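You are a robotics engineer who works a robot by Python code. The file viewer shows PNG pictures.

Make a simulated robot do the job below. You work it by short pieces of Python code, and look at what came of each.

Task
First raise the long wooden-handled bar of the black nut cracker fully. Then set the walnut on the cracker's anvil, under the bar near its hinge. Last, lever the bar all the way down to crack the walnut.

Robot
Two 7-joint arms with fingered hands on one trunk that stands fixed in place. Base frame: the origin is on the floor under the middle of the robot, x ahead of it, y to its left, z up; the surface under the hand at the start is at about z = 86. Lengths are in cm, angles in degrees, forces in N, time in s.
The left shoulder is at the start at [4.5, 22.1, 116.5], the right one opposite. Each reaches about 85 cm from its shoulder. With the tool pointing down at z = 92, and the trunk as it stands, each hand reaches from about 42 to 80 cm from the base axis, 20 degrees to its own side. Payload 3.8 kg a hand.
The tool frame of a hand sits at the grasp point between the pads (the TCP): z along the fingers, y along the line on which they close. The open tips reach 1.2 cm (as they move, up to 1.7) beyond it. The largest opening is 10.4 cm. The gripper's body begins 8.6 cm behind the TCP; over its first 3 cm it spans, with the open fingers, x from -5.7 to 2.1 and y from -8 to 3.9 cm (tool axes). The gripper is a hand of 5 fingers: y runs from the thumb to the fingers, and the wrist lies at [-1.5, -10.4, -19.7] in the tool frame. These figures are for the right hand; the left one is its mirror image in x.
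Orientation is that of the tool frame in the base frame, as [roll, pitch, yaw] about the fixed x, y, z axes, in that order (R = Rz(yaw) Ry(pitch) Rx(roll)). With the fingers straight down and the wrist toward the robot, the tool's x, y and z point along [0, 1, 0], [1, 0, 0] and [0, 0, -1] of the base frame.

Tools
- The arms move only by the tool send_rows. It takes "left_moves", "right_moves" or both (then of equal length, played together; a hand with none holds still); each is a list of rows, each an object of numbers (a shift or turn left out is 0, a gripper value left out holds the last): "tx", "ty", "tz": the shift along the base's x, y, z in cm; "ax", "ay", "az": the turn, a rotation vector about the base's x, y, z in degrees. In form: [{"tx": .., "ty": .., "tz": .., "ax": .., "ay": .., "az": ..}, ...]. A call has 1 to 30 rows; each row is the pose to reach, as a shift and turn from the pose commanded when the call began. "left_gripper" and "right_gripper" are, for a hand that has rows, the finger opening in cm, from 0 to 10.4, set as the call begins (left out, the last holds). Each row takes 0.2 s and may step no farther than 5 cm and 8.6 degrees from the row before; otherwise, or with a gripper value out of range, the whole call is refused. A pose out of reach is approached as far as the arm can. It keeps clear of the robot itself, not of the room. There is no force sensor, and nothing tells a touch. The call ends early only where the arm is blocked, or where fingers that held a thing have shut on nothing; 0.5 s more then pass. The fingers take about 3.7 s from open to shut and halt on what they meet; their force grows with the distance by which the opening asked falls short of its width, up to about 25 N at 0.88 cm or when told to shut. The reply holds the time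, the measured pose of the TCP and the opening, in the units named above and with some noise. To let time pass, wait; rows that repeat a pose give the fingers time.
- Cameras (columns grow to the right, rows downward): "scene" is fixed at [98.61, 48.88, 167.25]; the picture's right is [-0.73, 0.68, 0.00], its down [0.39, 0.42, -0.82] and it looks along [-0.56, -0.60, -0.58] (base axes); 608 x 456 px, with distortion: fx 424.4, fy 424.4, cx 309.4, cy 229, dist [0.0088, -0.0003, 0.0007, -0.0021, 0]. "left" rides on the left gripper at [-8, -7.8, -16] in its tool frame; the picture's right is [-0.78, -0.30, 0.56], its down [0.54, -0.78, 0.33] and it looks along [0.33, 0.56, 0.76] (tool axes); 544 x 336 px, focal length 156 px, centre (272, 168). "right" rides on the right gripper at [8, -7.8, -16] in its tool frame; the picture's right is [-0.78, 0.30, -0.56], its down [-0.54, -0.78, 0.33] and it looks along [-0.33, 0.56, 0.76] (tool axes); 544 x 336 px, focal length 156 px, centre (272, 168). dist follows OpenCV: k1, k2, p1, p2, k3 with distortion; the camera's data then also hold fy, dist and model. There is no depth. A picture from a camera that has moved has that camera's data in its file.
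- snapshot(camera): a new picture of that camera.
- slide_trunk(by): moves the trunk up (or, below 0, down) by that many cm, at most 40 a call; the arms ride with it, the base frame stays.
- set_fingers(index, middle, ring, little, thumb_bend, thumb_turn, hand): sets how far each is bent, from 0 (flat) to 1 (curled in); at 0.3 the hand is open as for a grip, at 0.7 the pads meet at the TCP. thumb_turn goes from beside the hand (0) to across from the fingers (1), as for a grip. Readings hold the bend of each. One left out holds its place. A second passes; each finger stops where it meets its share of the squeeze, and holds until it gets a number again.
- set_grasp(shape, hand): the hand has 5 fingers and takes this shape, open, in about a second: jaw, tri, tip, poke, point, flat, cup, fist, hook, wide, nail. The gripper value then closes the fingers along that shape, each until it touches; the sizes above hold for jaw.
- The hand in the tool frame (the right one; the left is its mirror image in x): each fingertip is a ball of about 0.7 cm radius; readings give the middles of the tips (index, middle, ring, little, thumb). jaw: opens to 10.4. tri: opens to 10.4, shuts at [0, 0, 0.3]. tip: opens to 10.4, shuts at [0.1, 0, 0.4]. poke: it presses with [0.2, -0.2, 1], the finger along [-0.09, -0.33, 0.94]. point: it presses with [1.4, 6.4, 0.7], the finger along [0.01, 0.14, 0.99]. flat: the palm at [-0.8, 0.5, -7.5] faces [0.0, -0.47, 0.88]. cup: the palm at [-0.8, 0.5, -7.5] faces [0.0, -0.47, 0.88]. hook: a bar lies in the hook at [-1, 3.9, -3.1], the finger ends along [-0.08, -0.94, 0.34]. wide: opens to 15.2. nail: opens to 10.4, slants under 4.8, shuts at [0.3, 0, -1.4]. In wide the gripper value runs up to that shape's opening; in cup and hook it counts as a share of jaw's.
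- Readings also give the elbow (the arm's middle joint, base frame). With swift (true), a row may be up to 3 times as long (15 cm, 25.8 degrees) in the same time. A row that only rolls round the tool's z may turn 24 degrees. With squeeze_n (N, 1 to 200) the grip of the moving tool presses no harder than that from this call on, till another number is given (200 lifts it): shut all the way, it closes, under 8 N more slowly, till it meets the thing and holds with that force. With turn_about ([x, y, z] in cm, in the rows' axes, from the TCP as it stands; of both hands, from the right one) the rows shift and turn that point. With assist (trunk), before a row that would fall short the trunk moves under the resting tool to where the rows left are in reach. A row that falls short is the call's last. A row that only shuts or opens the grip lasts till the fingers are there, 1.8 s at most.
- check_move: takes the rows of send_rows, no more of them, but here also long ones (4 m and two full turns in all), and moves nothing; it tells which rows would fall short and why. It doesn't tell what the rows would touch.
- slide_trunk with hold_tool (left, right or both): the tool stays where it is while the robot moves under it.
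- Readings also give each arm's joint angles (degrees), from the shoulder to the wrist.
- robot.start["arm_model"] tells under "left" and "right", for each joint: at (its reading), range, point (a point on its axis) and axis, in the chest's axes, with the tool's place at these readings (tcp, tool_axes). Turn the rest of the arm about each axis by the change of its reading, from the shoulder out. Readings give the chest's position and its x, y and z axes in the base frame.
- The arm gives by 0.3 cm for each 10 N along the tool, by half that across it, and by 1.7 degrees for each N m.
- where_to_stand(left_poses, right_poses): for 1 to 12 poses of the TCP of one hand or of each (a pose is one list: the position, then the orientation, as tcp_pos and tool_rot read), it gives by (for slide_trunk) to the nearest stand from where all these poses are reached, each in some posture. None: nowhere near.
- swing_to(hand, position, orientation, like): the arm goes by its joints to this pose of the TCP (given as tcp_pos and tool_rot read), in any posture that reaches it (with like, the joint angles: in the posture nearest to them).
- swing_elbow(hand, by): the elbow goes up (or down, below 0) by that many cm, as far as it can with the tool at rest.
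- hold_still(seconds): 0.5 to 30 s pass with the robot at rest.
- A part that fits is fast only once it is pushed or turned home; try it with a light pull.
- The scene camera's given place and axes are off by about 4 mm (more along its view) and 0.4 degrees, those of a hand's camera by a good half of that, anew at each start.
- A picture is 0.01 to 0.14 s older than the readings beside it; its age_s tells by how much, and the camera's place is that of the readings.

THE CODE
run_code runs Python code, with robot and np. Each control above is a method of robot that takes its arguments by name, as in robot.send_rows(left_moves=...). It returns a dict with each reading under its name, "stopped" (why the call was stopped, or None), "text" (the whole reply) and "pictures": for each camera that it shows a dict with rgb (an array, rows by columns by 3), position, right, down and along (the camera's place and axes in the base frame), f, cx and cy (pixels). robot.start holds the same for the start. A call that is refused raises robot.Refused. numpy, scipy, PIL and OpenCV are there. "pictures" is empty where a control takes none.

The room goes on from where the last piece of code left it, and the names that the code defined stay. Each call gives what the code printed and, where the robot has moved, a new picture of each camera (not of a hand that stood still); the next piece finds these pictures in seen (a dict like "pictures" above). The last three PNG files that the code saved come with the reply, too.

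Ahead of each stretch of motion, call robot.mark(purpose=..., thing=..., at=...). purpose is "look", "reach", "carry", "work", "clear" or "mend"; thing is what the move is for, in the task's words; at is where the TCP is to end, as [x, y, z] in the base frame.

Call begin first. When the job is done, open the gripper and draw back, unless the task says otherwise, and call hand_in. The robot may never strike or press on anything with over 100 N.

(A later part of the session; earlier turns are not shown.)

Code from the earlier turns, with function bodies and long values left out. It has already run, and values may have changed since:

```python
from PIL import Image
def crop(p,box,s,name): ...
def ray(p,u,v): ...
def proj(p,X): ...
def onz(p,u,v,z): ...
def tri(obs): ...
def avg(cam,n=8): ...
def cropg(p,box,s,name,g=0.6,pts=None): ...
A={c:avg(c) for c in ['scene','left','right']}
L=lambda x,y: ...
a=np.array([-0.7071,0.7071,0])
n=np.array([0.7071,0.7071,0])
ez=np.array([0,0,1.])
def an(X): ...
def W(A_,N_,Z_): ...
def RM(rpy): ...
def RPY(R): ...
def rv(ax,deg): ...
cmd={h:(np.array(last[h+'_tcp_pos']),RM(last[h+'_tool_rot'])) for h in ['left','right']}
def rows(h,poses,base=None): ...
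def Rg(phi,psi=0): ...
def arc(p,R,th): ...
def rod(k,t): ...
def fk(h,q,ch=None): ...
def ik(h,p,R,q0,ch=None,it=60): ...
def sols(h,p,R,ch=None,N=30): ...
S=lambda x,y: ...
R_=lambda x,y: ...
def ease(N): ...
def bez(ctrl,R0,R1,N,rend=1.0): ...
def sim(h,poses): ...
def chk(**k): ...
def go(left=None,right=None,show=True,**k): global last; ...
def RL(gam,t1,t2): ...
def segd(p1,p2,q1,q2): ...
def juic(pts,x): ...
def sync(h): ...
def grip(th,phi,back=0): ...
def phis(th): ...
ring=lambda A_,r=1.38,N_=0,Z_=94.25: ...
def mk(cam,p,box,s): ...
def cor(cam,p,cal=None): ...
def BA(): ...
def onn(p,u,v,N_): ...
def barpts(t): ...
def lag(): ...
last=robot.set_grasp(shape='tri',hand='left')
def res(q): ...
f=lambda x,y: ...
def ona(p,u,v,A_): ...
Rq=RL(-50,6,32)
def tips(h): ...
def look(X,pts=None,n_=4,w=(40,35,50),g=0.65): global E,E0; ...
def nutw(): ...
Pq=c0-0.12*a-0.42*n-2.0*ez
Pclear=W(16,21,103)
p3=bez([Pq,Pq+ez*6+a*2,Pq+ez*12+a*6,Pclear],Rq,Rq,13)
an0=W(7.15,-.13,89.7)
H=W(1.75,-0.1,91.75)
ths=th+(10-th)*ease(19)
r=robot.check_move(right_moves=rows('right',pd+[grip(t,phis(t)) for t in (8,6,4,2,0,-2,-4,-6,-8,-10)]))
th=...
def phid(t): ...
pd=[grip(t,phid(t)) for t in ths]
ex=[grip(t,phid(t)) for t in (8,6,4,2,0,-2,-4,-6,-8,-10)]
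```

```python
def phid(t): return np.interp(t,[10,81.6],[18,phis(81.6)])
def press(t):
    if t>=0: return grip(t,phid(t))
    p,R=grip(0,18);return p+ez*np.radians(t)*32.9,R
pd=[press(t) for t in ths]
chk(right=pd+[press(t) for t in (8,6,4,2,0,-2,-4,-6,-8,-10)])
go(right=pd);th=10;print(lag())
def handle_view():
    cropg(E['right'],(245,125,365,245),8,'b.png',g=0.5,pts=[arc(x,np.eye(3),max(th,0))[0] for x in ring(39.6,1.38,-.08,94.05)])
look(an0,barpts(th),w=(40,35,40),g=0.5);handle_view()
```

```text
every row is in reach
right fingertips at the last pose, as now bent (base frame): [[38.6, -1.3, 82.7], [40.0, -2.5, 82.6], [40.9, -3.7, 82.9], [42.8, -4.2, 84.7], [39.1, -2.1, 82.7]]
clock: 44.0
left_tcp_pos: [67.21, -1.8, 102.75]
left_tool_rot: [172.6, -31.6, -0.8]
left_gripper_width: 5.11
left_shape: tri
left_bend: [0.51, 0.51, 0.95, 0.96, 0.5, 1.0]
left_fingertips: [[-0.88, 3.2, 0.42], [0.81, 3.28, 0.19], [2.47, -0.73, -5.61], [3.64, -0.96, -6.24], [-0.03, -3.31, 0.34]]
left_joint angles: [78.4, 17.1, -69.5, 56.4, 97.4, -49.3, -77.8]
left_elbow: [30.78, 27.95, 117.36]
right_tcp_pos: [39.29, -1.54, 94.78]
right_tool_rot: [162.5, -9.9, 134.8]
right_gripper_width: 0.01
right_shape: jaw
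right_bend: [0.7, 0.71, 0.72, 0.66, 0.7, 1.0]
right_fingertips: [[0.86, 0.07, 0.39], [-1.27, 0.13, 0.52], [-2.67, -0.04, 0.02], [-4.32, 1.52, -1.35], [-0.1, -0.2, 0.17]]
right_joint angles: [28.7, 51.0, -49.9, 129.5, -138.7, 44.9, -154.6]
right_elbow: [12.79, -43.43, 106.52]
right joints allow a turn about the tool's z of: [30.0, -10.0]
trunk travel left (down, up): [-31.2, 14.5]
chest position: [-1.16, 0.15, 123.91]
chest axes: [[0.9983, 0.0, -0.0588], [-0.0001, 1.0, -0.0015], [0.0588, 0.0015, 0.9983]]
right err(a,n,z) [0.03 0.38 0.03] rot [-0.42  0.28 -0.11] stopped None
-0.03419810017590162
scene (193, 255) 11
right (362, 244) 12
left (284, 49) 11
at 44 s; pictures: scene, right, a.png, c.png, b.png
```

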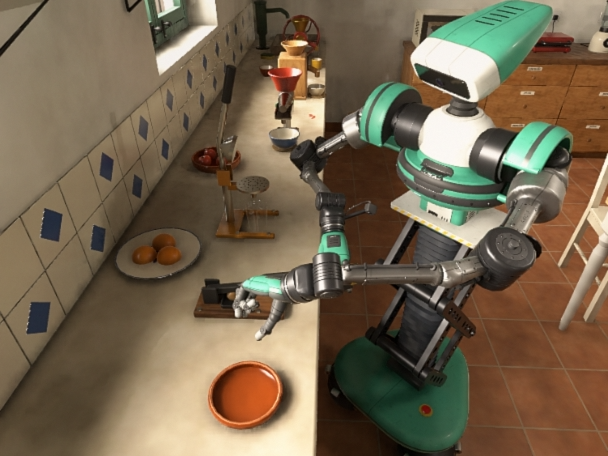

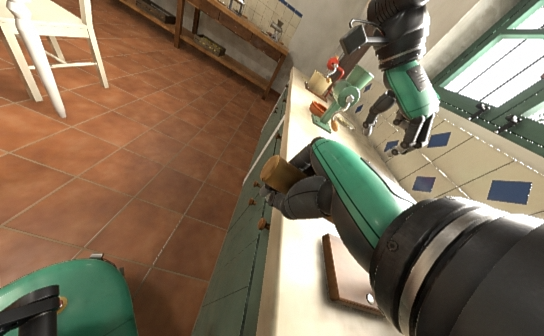

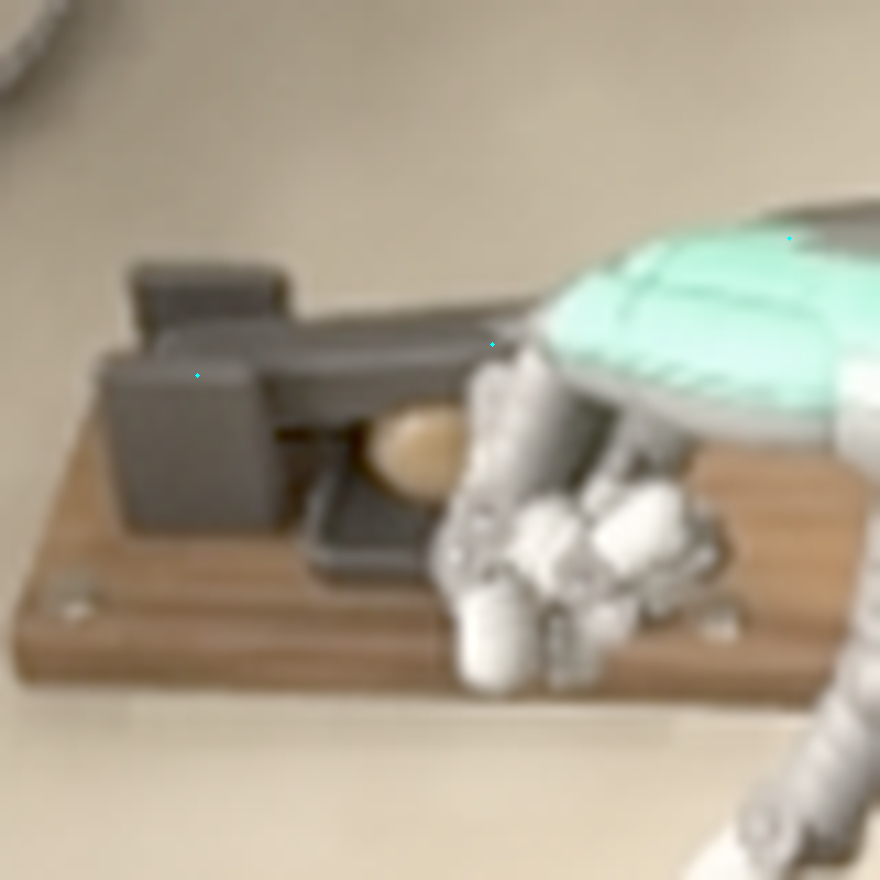

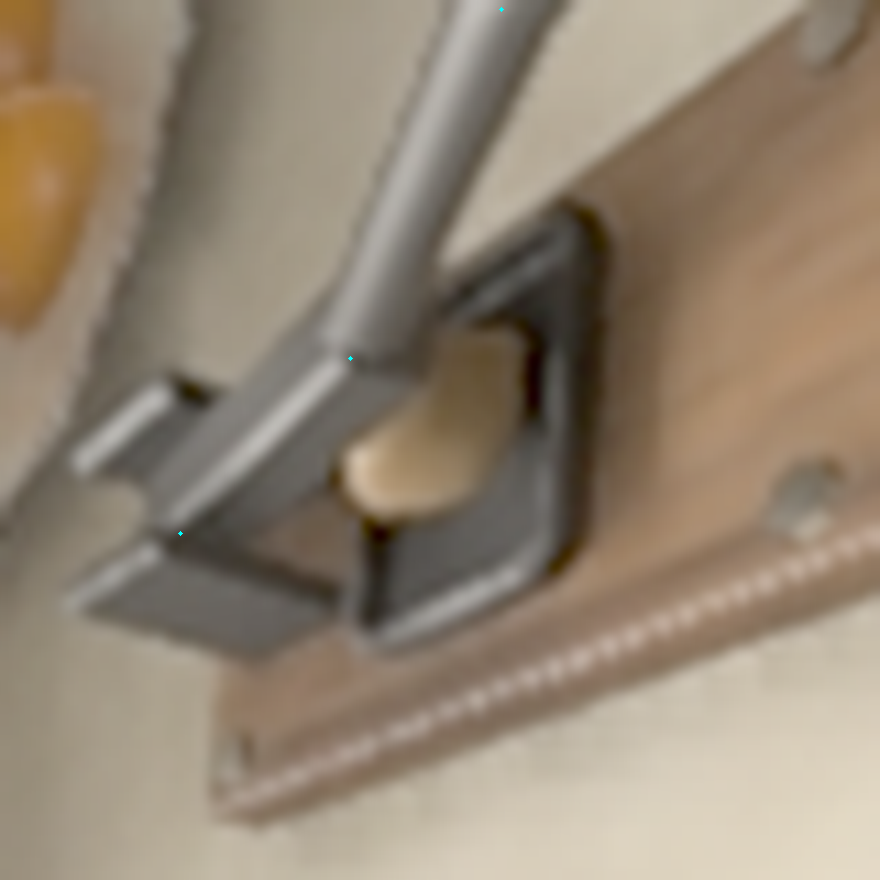

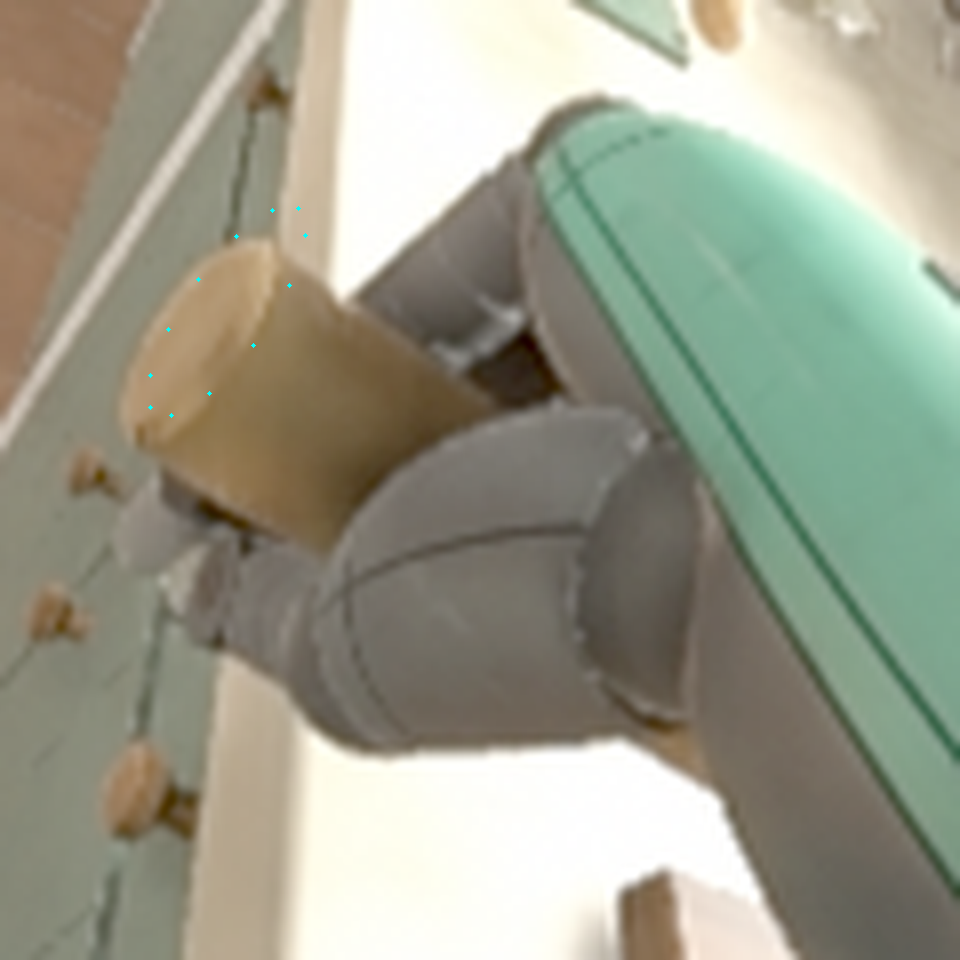

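```python
def press2(t,dn=0.35):
    p,R=press(t);return p+n*dn,R
go(right=[press2(t,d) for t,d in zip([9,8,7,6,5,4],[.15,.3,.35,.35,.35,.35])],show=False);th=4;print(lag(),last['right_fingertips'],last['chest position'])
look(an0,barpts(th),w=(40,35,40),g=0.5);handle_view()
```

```text
right err(a,n,z) [ 0.11  0.01 -0.16] rot [-0.5   0.35  0.44] stopped None
0.16115045532041694 [[0.58, 0.16, 0.27], [-1.27, 0.25, 0.57], [-2.67, -0.04, 0.02], [-4.32, 1.52, -1.35], [-0.29, -0.04, 0.08]] [-1.21, 0.21, 123.88]
scene (193, 255) 11
right (365, 246) 12
left (284, 50) 11
at 46 s; pictures: scene, right, a.png, c.png, b.png
```

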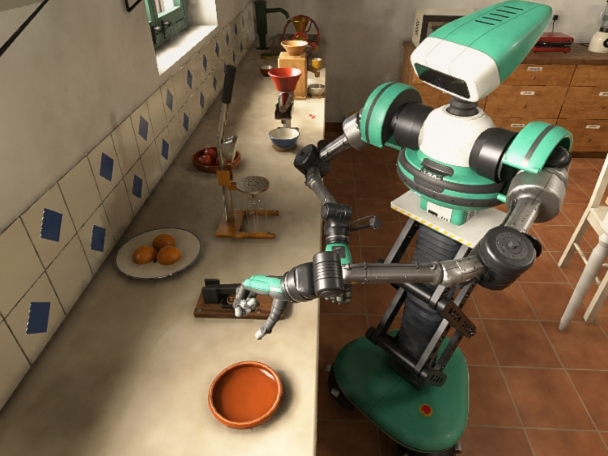

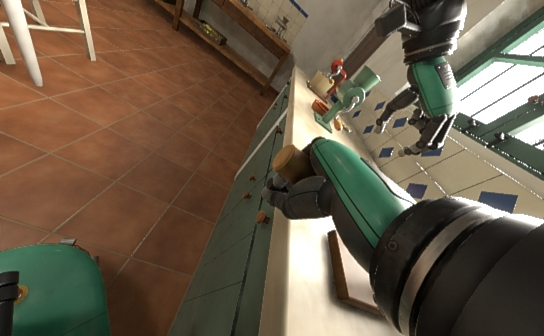

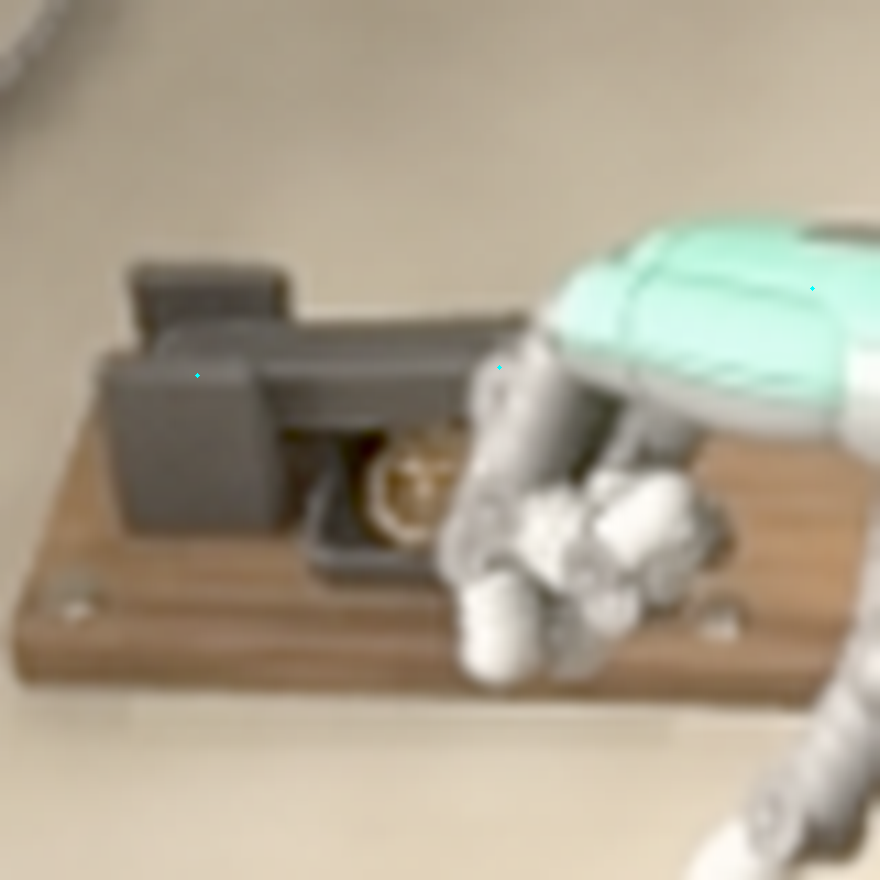

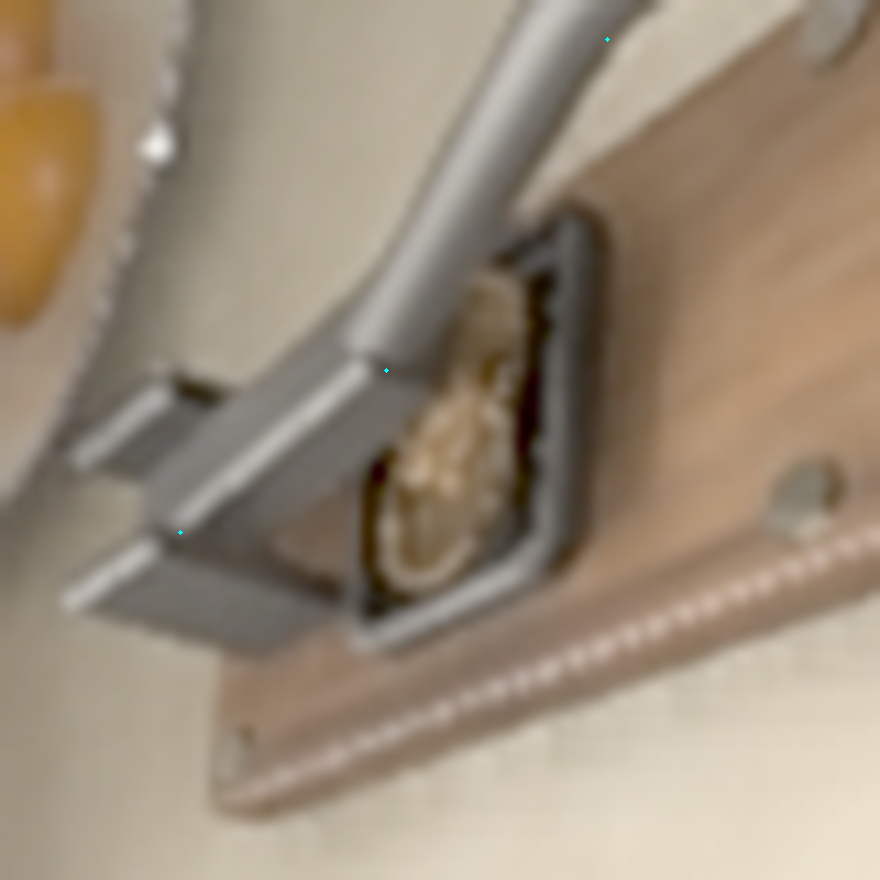

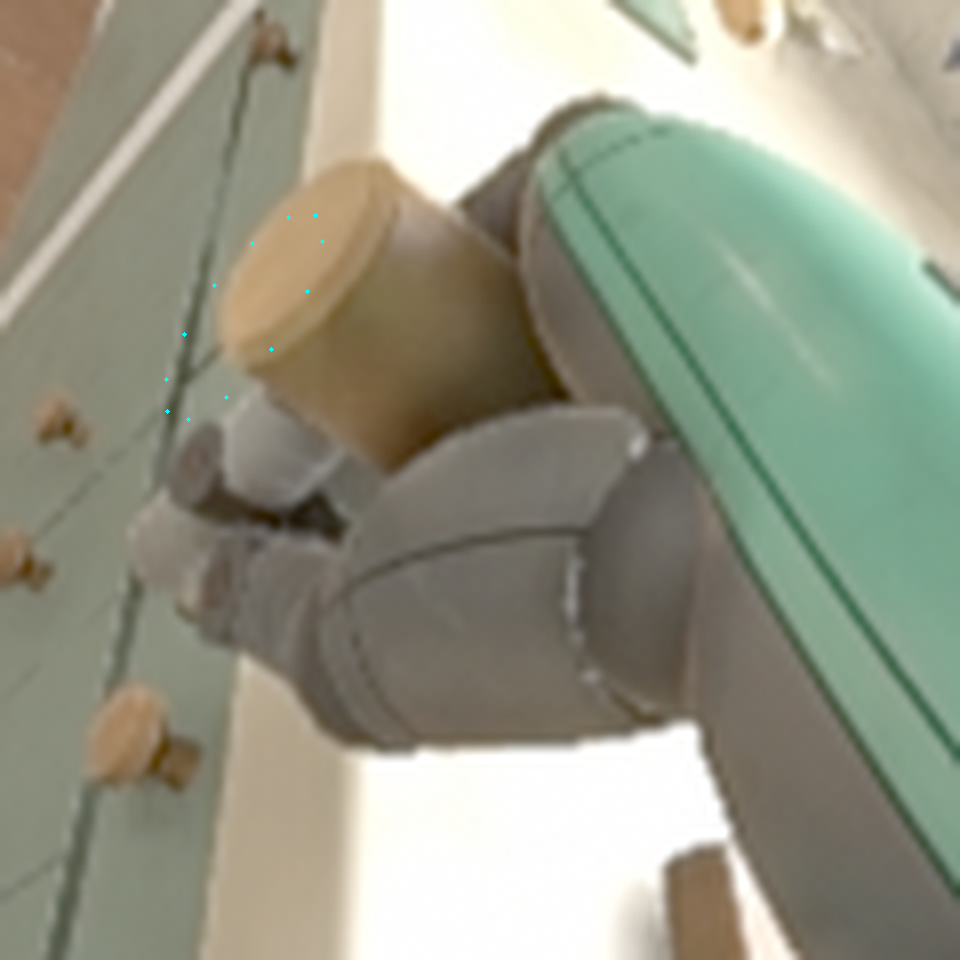

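```python
go(right=[press2(t) for t in [3,1.7,0.3,-1,-2,-2.8]],show=False);th=-2.8;print(lag(),last['right_fingertips'],last['chest position'])
look(an0,barpts(0),w=(40,35,40),g=0.5);handle_view()
```

```text
right err(a,n,z) [0.25 0.12 0.11] rot [-0.71 -0.    0.4 ] stopped None
-0.1223680237689722 [[0.82, 0.05, 0.25], [-1.25, 0.14, 0.48], [-2.67, -0.04, 0.02], [-4.32, 1.52, -1.35], [-0.29, -0.34, 0.0]] [-1.25, 0.25, 123.9]
scene (193, 255) 11
right (376, 245) 12
left (283, 50) 11
at 49 s; pictures: scene, right, a.png, c.png, b.png
```

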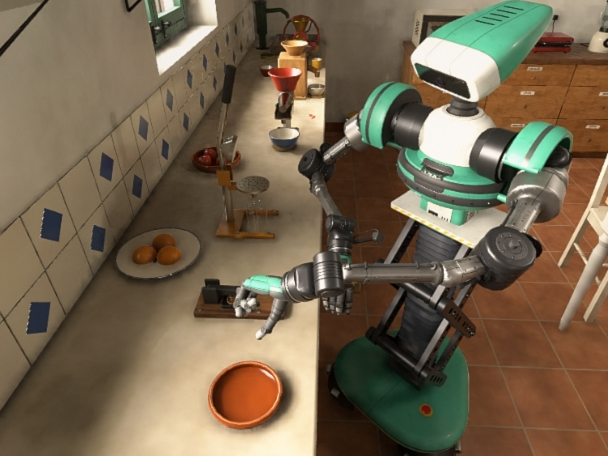

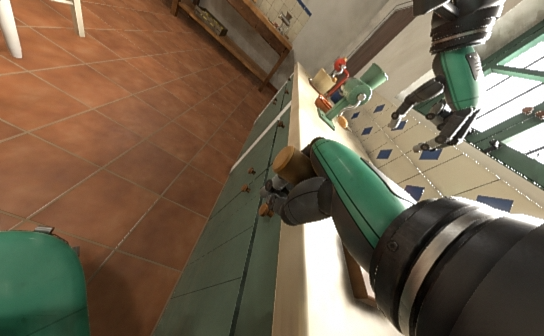

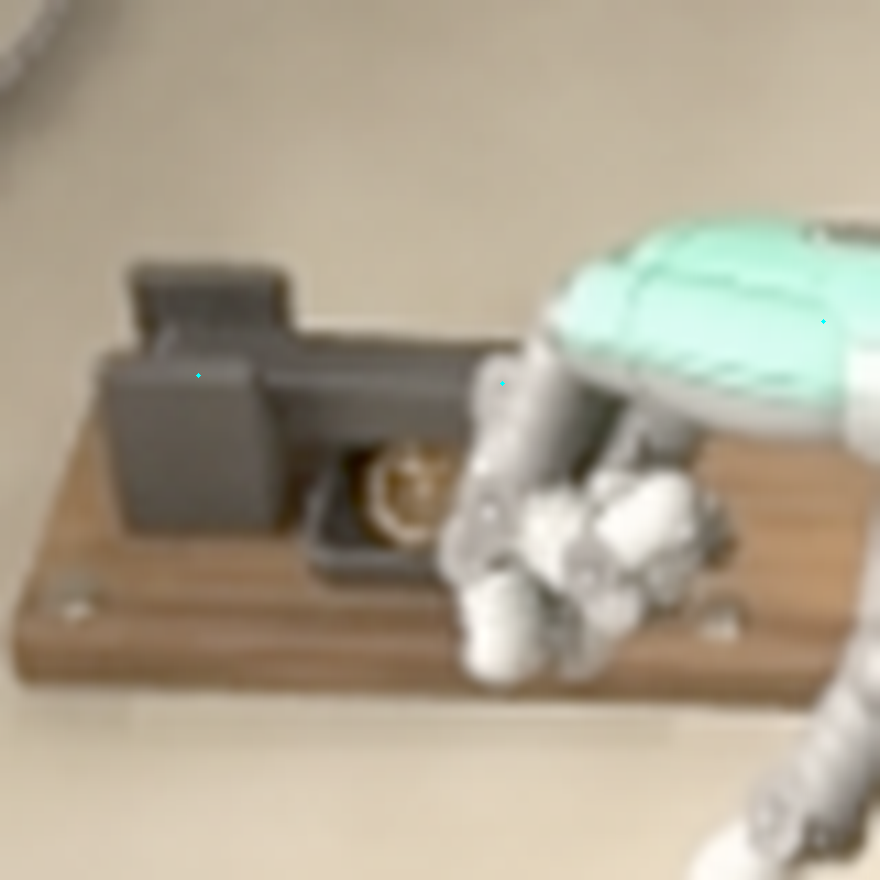

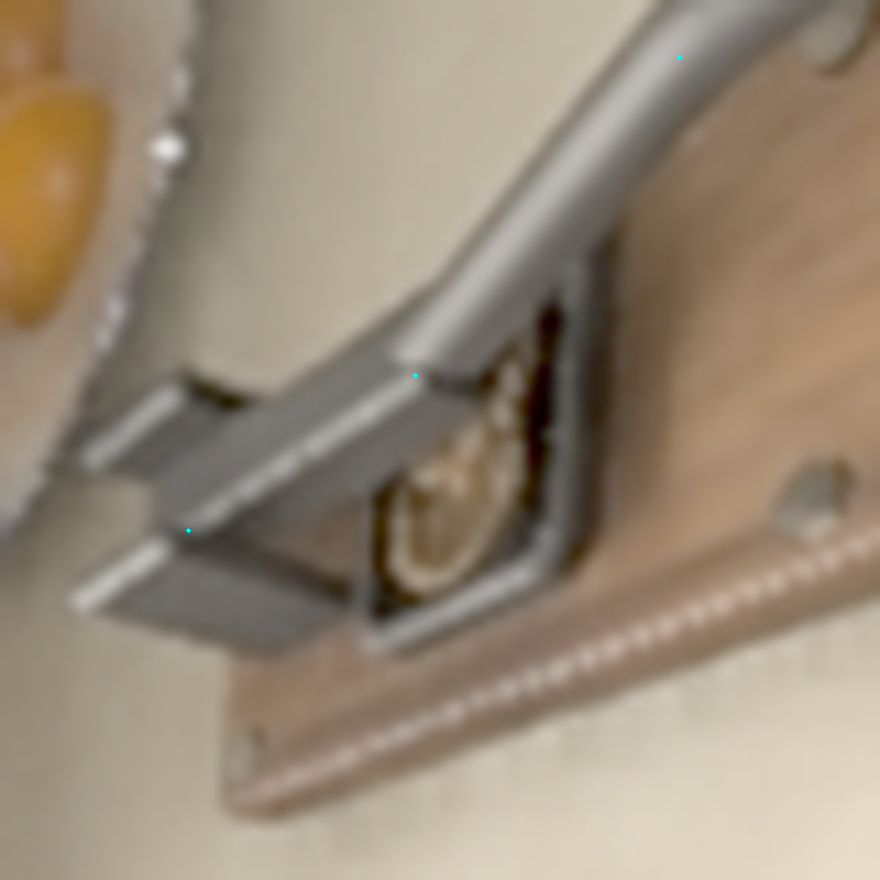

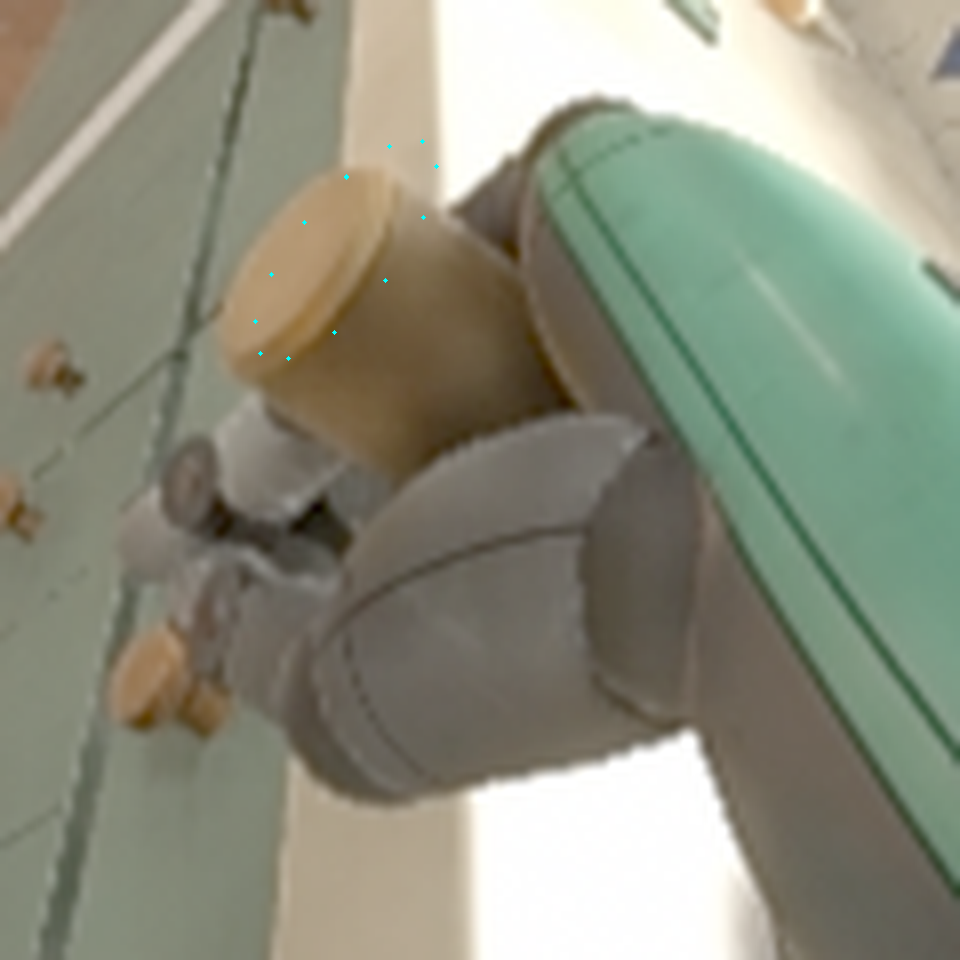

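```python
z0=last['right_tcp_pos'][2];print(z0)
for k in range(3):
    go(right=[press2(t) for t in (th-0.8,th-1.6)],show=False,**({'right_gripper':6.5} if k==0 else {}));th-=1.6
    print(th,lag(),last['right_tcp_pos'],last['right_gripper_width'],last['chest position'])
    if lag()<-0.45 or last['stopped']: break
look(an0,barpts(0),w=(40,35,40),g=0.5);handle_view()
```

```text
87.29
right err(a,n,z) [ 0.06 -0.06 -0.  ] rot [-0.07 -0.21  0.2 ] stopped None
-4.4 0.0017068501479646898 [39.2, -1.58, 86.26] 6.59 [-1.3, -0.02, 124.1]
right err(a,n,z) [ 0.09 -0.14 -0.19] rot [ 0.   -0.28  0.1 ] stopped None
-6.0 0.18186454758822412 [39.12, -1.62, 85.16] 6.6 [-1.28, -0.02, 124.1]
right err(a,n,z) [ 0.03  0.03 -0.06] rot [-0.07 -0.21  0.2 ] stopped None
-7.6 0.05194536317369835 [39.29, -1.54, 84.37] 6.58 [-1.27, -0.01, 124.1]
scene (193, 255) 11
right (397, 241) 12
left (284, 50) 11
at 52 s; pictures: scene, right, a.png, c.png, b.png
```

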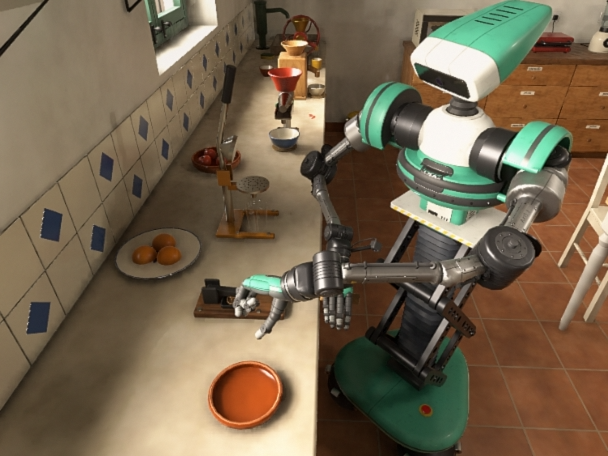

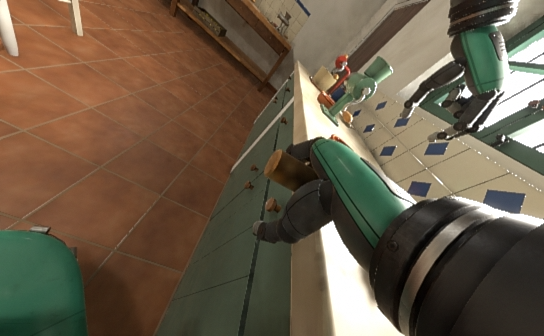

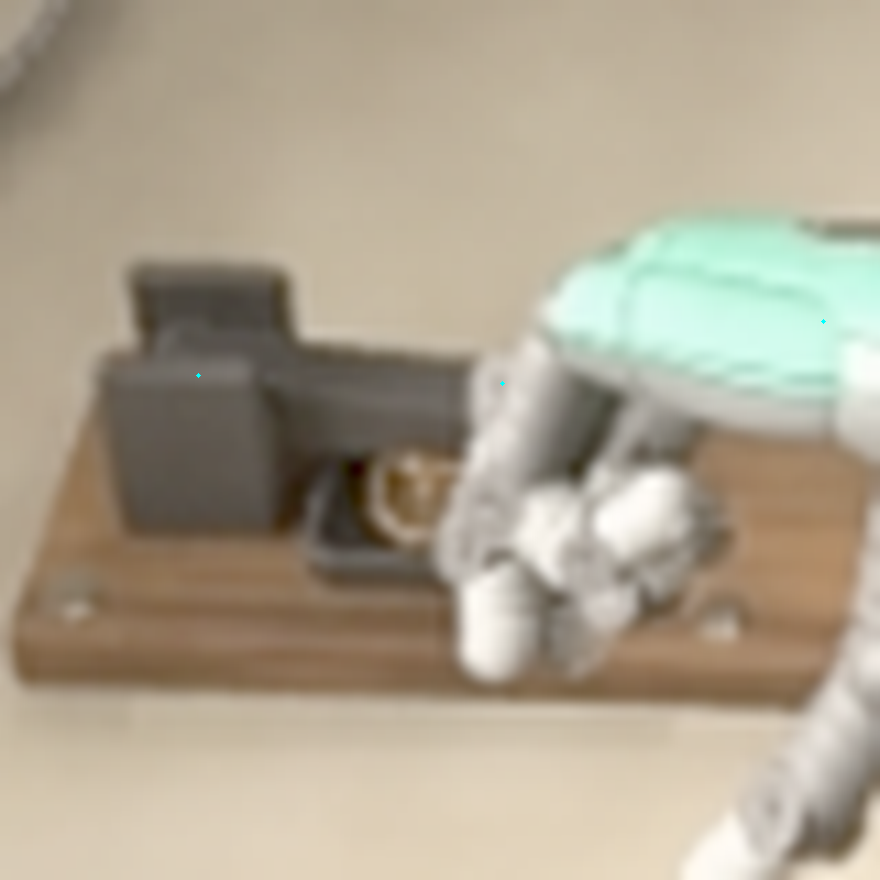

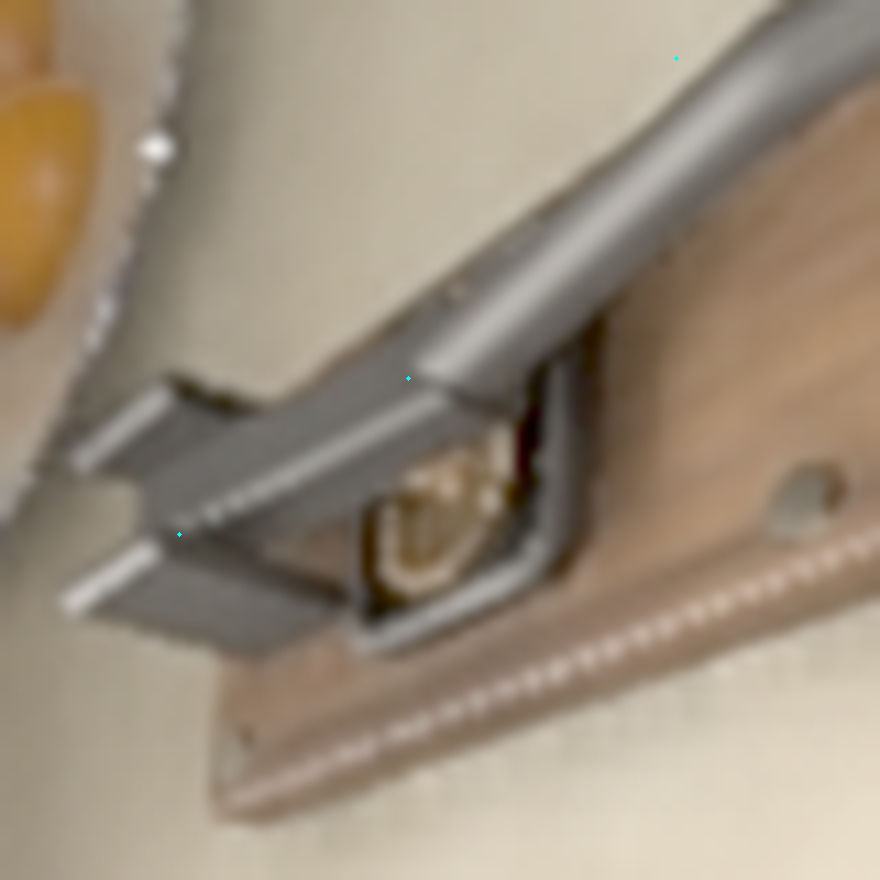

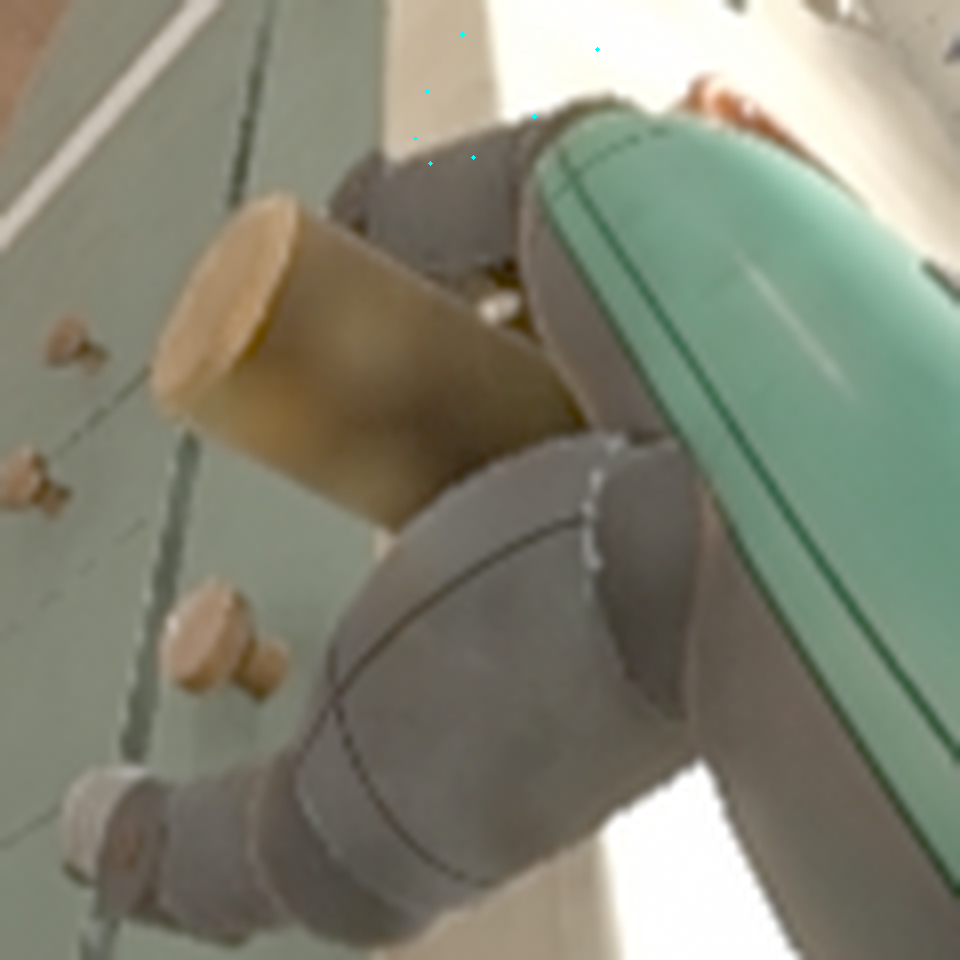

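```python
def barang(x,y):
    e=onn(E['right'],245+x/8,125+y/8,-0.05);v=e-H
    return an(e),np.degrees(np.arctan2(v[2],v@a)-np.arctan2(94.08-H[2],37.85))
print(barang(225,303),last['right_joint angles'],an(last['right_elbow']))
print([an(t) for t in tips('right')])
print('edge',[an(onz(E['right'],245+x/8,125+y/8,86)) for x,y in [(490,40),(610,880)]])
def press3(t):
    p,R=press2(t);return p+a*min(0.7,0.2*(-7.6-t)),R
ex=[press3(t) for t in np.arange(-8.6,-18,-1)]
chk(right=ex);sim('right',ex)
```

```text
(array([39.65, -0.05, 89.76]), np.float64(-6.532436025906409)) [19.9, 45.3, -56.1, 119.4, -161.5, 36.0, -156.0] [ 28.25 -46.87 103.05]
[array([36.57,  5.5 , 85.25]), array([34.77,  5.51, 85.16]), array([33.17,  5.49, 85.66]), array([31.64,  4.78, 86.51]), array([35.79, -2.2 , 82.8 ])]
edge [array([29.49, 25.86, 86.  ]), array([29.03, -1.13, 86.  ])]
every row is in reach
right fingertips at the last pose, as now bent (base frame): [[41.0, 2.2, 79.5], [42.3, 0.9, 79.5], [43.4, -0.3, 79.9], [44.0, -1.8, 80.9], [36.1, -3.8, 77.1]]
[36.  2. 84.] [  19.   45.  -56.  119. -162.   36. -156.] 0.0 el [ 28. -47. 103.] wr [ 35. -14.  99.] 36.8
[36.  2. 83.] [  19.   44.  -56.  118. -163.   35. -156.] 0.0 el [ 29. -47. 103.] wr [ 35. -14.  99.] 37.1
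[36.  2. 83.] [  18.   44.  -56.  117. -164.   35. -156.] 0.0 el [ 29. -47. 102.] wr [ 35. -14.  98.] 37.5
[36.  2. 82.] [  16.   43.  -55.  116. -164.   34. -157.] 0.0 el [ 30. -47. 102.] wr [ 35. -14.  98.] 37.8
[36.  2. 82.] [  15.   42.  -54.  115. -164.   34. -159.] 0.0 el [ 30. -47. 101.] wr [ 35. -14.  97.] 38.2
[36.  2. 81.] [  15.   41.  -54.  115. -164.   33. -159.] 0.0 el [ 30. -47. 101.] wr [ 35. -14.  97.] 38.6
[36.  2. 80.] [  14.   41.  -53.  114. -164.   32. -161.] 0.0 el [ 31. -47. 101.] wr [ 35. -14.  96.] 39.0
[36.  2. 80.] [  13.   40.  -53.  113. -164.   31. -161.] 0.0 el [ 31. -47. 101.] wr [ 35. -14.  95.] 39.4
[36.  2. 79.] [  12.   39.  -53.  112. -164.   31. -162.] 0.0 el [ 31. -47. 100.] wr [ 35. -14.  95.] 39.9
[36.  2. 79.] [  12.   39.  -53.  111. -164.   30. -163.] 0.0 el [ 32. -47. 100.] wr [ 35. -14.  94.] 40.3
at 52 s; pictures: scene
```

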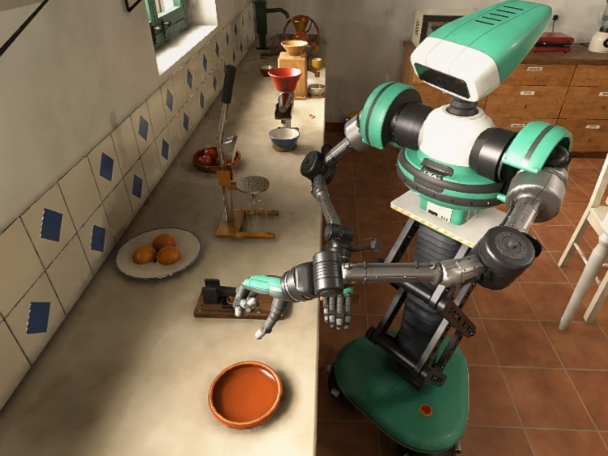

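```python
robot.mark(purpose='work',thing='long wooden-handled bar of the nut cracker',at=[float(x) for x in press3(-11)[0]])
for k in range(4):
    go(right=[press3(t) for t in (th-0.9,th-1.8)],show=False);th-=1.8
    print(th,lag(),last['right_tcp_pos'],last['right_gripper_width'],last['chest position'])
    if lag()<-0.3 or last['stopped']: break
look(an0,barpts(th+1),w=(40,35,40),g=0.5);handle_view()
```

```text
right err(a,n,z) [-0.22  0.09  0.58] rot [-0.35 -0.78  0.4 ] stopped None
-9.4 -0.5695867954212931 [39.25, -1.42, 83.97] 6.57 [-1.32, -0.04, 124.11]
scene (193, 255) 11
right (399, 242) 12
left (284, 50) 11
at 53 s; pictures: scene, right, a.png, c.png, b.png
```

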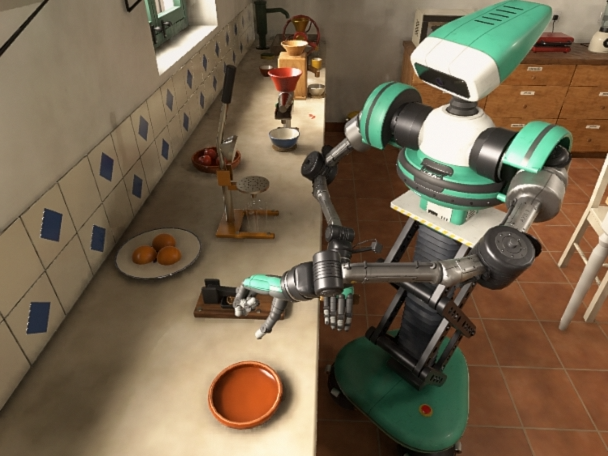

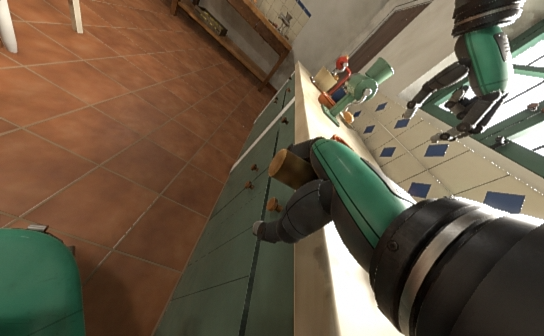

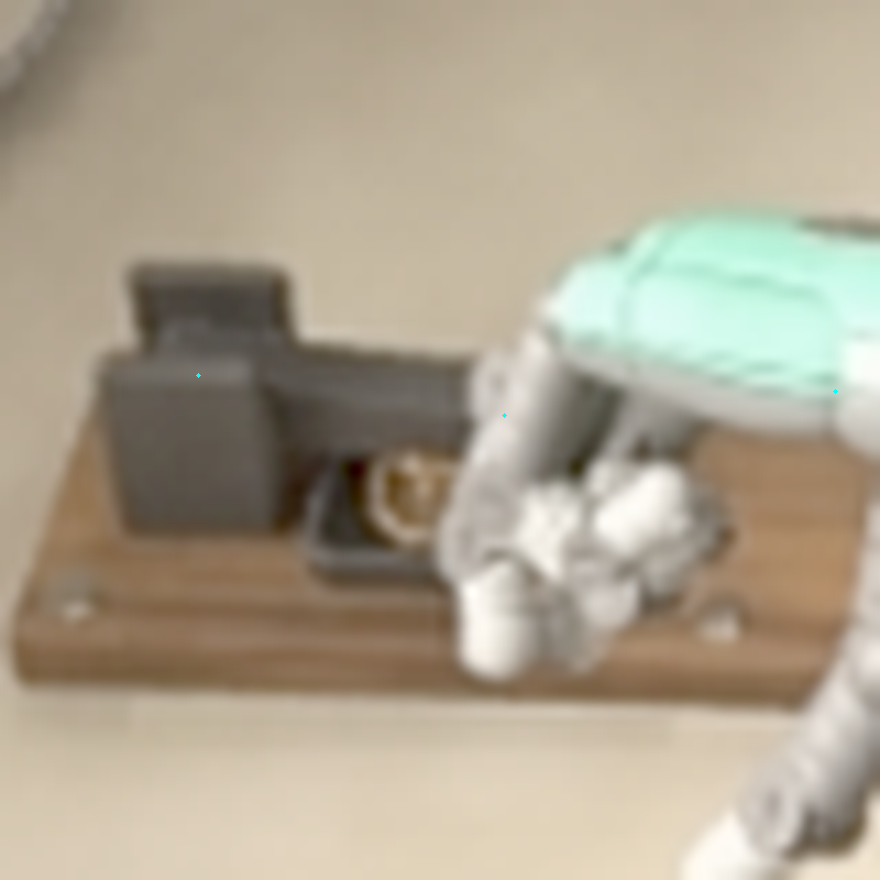

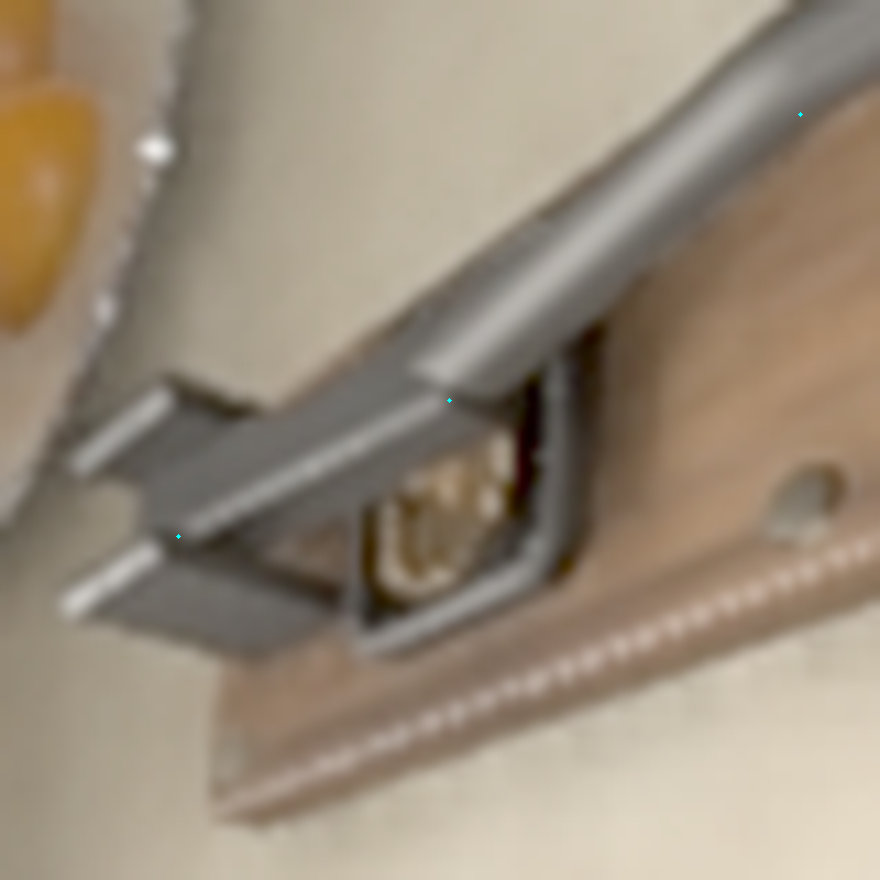

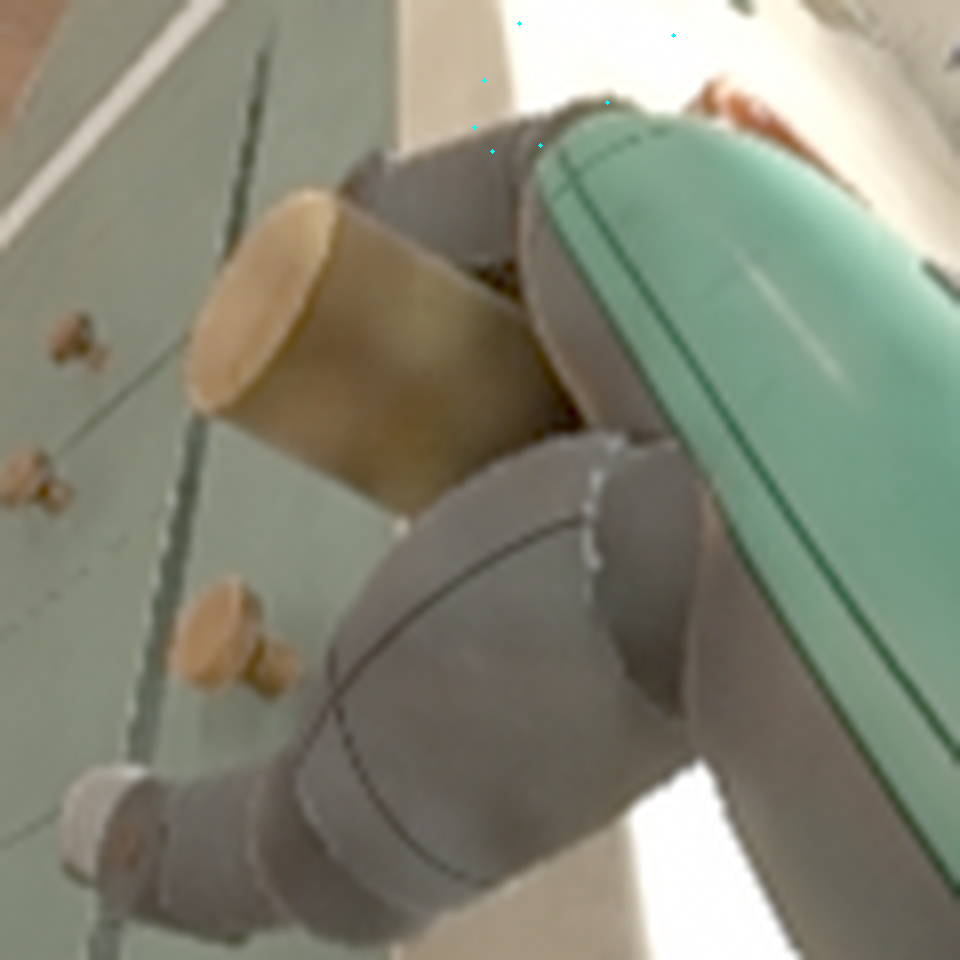

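```python
print(barang(262,300))
cropg(E['left'],(280,0,544,130),4,'a.png',g=0.6,pts=barpts(-6.5))
p0,R0=cmd['right']
Rout=Rg(8);Pout=W(35.5,0,101)
po=bez([p0,p0+ez*8-n*1.3,Pout],R0,Rout,10)
sim('right',po);chk(right=po)
```

```text
(array([39.67, -0.05, 89.62]), np.float64(-6.736612653593196))
[36.  1. 84.] [  20.   45.  -56.  119. -162.   37. -156.] 0.0 el [ 28. -47. 103.] wr [ 35. -14. 100.] 36.5
[36.  1. 85.] [  21.   46.  -56.  122. -160.   40. -156.] 0.0 el [ 28. -47. 103.] wr [ 35. -14. 101.] 35.6
[36.  1. 87.] [  23.   47.  -56.  124. -158.   43. -156.] 0.0 el [ 27. -46. 104.] wr [ 35. -14. 103.] 34.3
[36.  1. 89.] [  25.   47.  -55.  127. -155.   48. -155.] 0.0 el [ 26. -46. 105.] wr [ 35. -14. 106.] 33.0
[36.  1. 92.] [  28.   48.  -54.  130. -151.   53. -155.] 0.0 el [ 26. -46. 105.] wr [ 34. -14. 109.] 31.8
[36.  0. 94.] [  31.   48.  -53.  132. -147.   58. -155.] 0.0 el [ 25. -45. 106.] wr [ 34. -14. 111.] 30.7
[36.  0. 97.] [  34.   47.  -51.  134. -143.   62. -155.] 0.0 el [ 24. -44. 107.] wr [ 34. -14. 114.] 30.0
[36.  0. 99.] [  37.   47.  -50.  135. -139.   67. -155.] 0.0 el [ 24. -43. 107.] wr [ 34. -13. 116.] 29.6
[ 36.   0. 100.] [  40.   46.  -49.  135. -136.   70. -155.] 0.0 el [ 23. -42. 108.] wr [ 34. -13. 118.] 29.4
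[ 35.   0. 101.] [  41.   46.  -48.  135. -135.   71. -155.] 0.0 el [ 23. -42. 108.] wr [ 34. -13. 119.] 29.4
every row is in reach
right fingertips at the last pose, as now bent (base frame): [[40.7, 0.4, 101.1], [42.0, -0.9, 101.1], [43.1, -2.0, 101.5], [44.5, -3.0, 102.9], [35.5, -5.8, 100.1]]
at 53 s; pictures: scene, a.png
```

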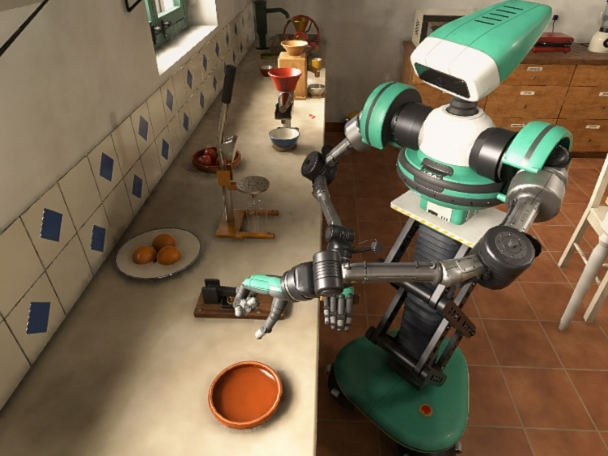

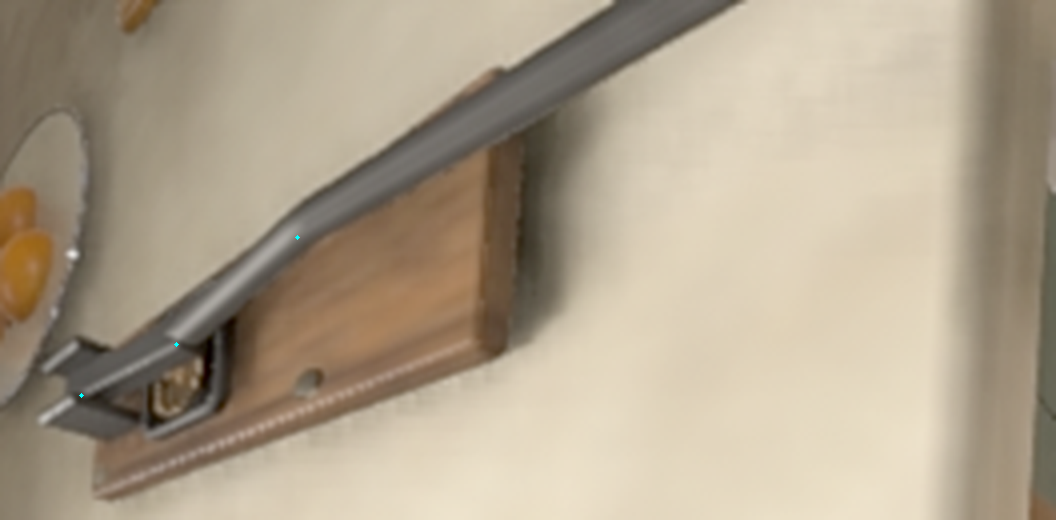

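```python
robot.mark(purpose='clear',thing='long wooden-handled bar of the nut cracker',at=[float(x) for x in Pout])
go(right=po,right_gripper=10.4)
look(an0,barpts(-6.6),w=(40,35,40),g=0.5)
cropg(E['right'],(200,130,400,330),5,'b.png',g=0.6,pts=barpts(-6.6))
d=np.abs(E['scene']['rgb'].astype(int)-A['scene']['rgb']).max(2)
Image.fromarray(np.clip(d*4,0,255).astype(np.uint8)).resize((1216,912)).save('a.png')
```

```text
clock: 55.5
left_tcp_pos: [67.03, -1.82, 103.02]
left_tool_rot: [172.7, -31.7, -0.8]
left_gripper_width: 5.11
left_shape: tri
left_bend: [0.51, 0.51, 0.95, 0.96, 0.5, 1.0]
left_fingertips: [[-0.88, 3.2, 0.42], [0.81, 3.28, 0.19], [2.47, -0.73, -5.61], [3.64, -0.96, -6.24], [-0.03, -3.31, 0.34]]
left_joint angles: [78.3, 17.1, -69.4, 56.4, 97.3, -49.3, -77.8]
left_elbow: [30.7, 27.91, 117.5]
right_tcp_pos: [38.4, -2.84, 100.99]
right_tool_rot: [171.6, 0.3, 134.9]
right_gripper_width: 9.85
right_shape: jaw
right_bend: [0.3, 0.3, 0.3, 0.32, 0.34, 0.97]
right_fingertips: [[0.67, 5.85, 0.39], [-1.12, 5.87, 0.32], [-2.72, 6.04, 0.01], [-4.27, 5.59, -1.84], [0.07, -5.88, 0.19]]
right_joint angles: [39.9, 45.2, -47.4, 135.5, -135.9, 71.9, -155.0]
right_elbow: [17.44, -41.42, 107.53]
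right joints allow a turn about the tool's z of: [60.0, -10.0]
trunk travel left (down, up): [-31.2, 14.5]
chest position: [-1.29, -0.02, 124.15]
chest axes: [[0.9984, 0.0, -0.0567], [0.0, 1.0, -0.0001], [0.0567, 0.0001, 0.9984]]
right err(a,n,z) [ 0.04  0.04 -0.01] rot [ 0.07 -0.5  -0.1 ] stopped None
scene (193, 255) 11
right (301, 233) 12
left (284, 50) 11
at 56 s; pictures: scene, right, c.png, b.png, a.png
```

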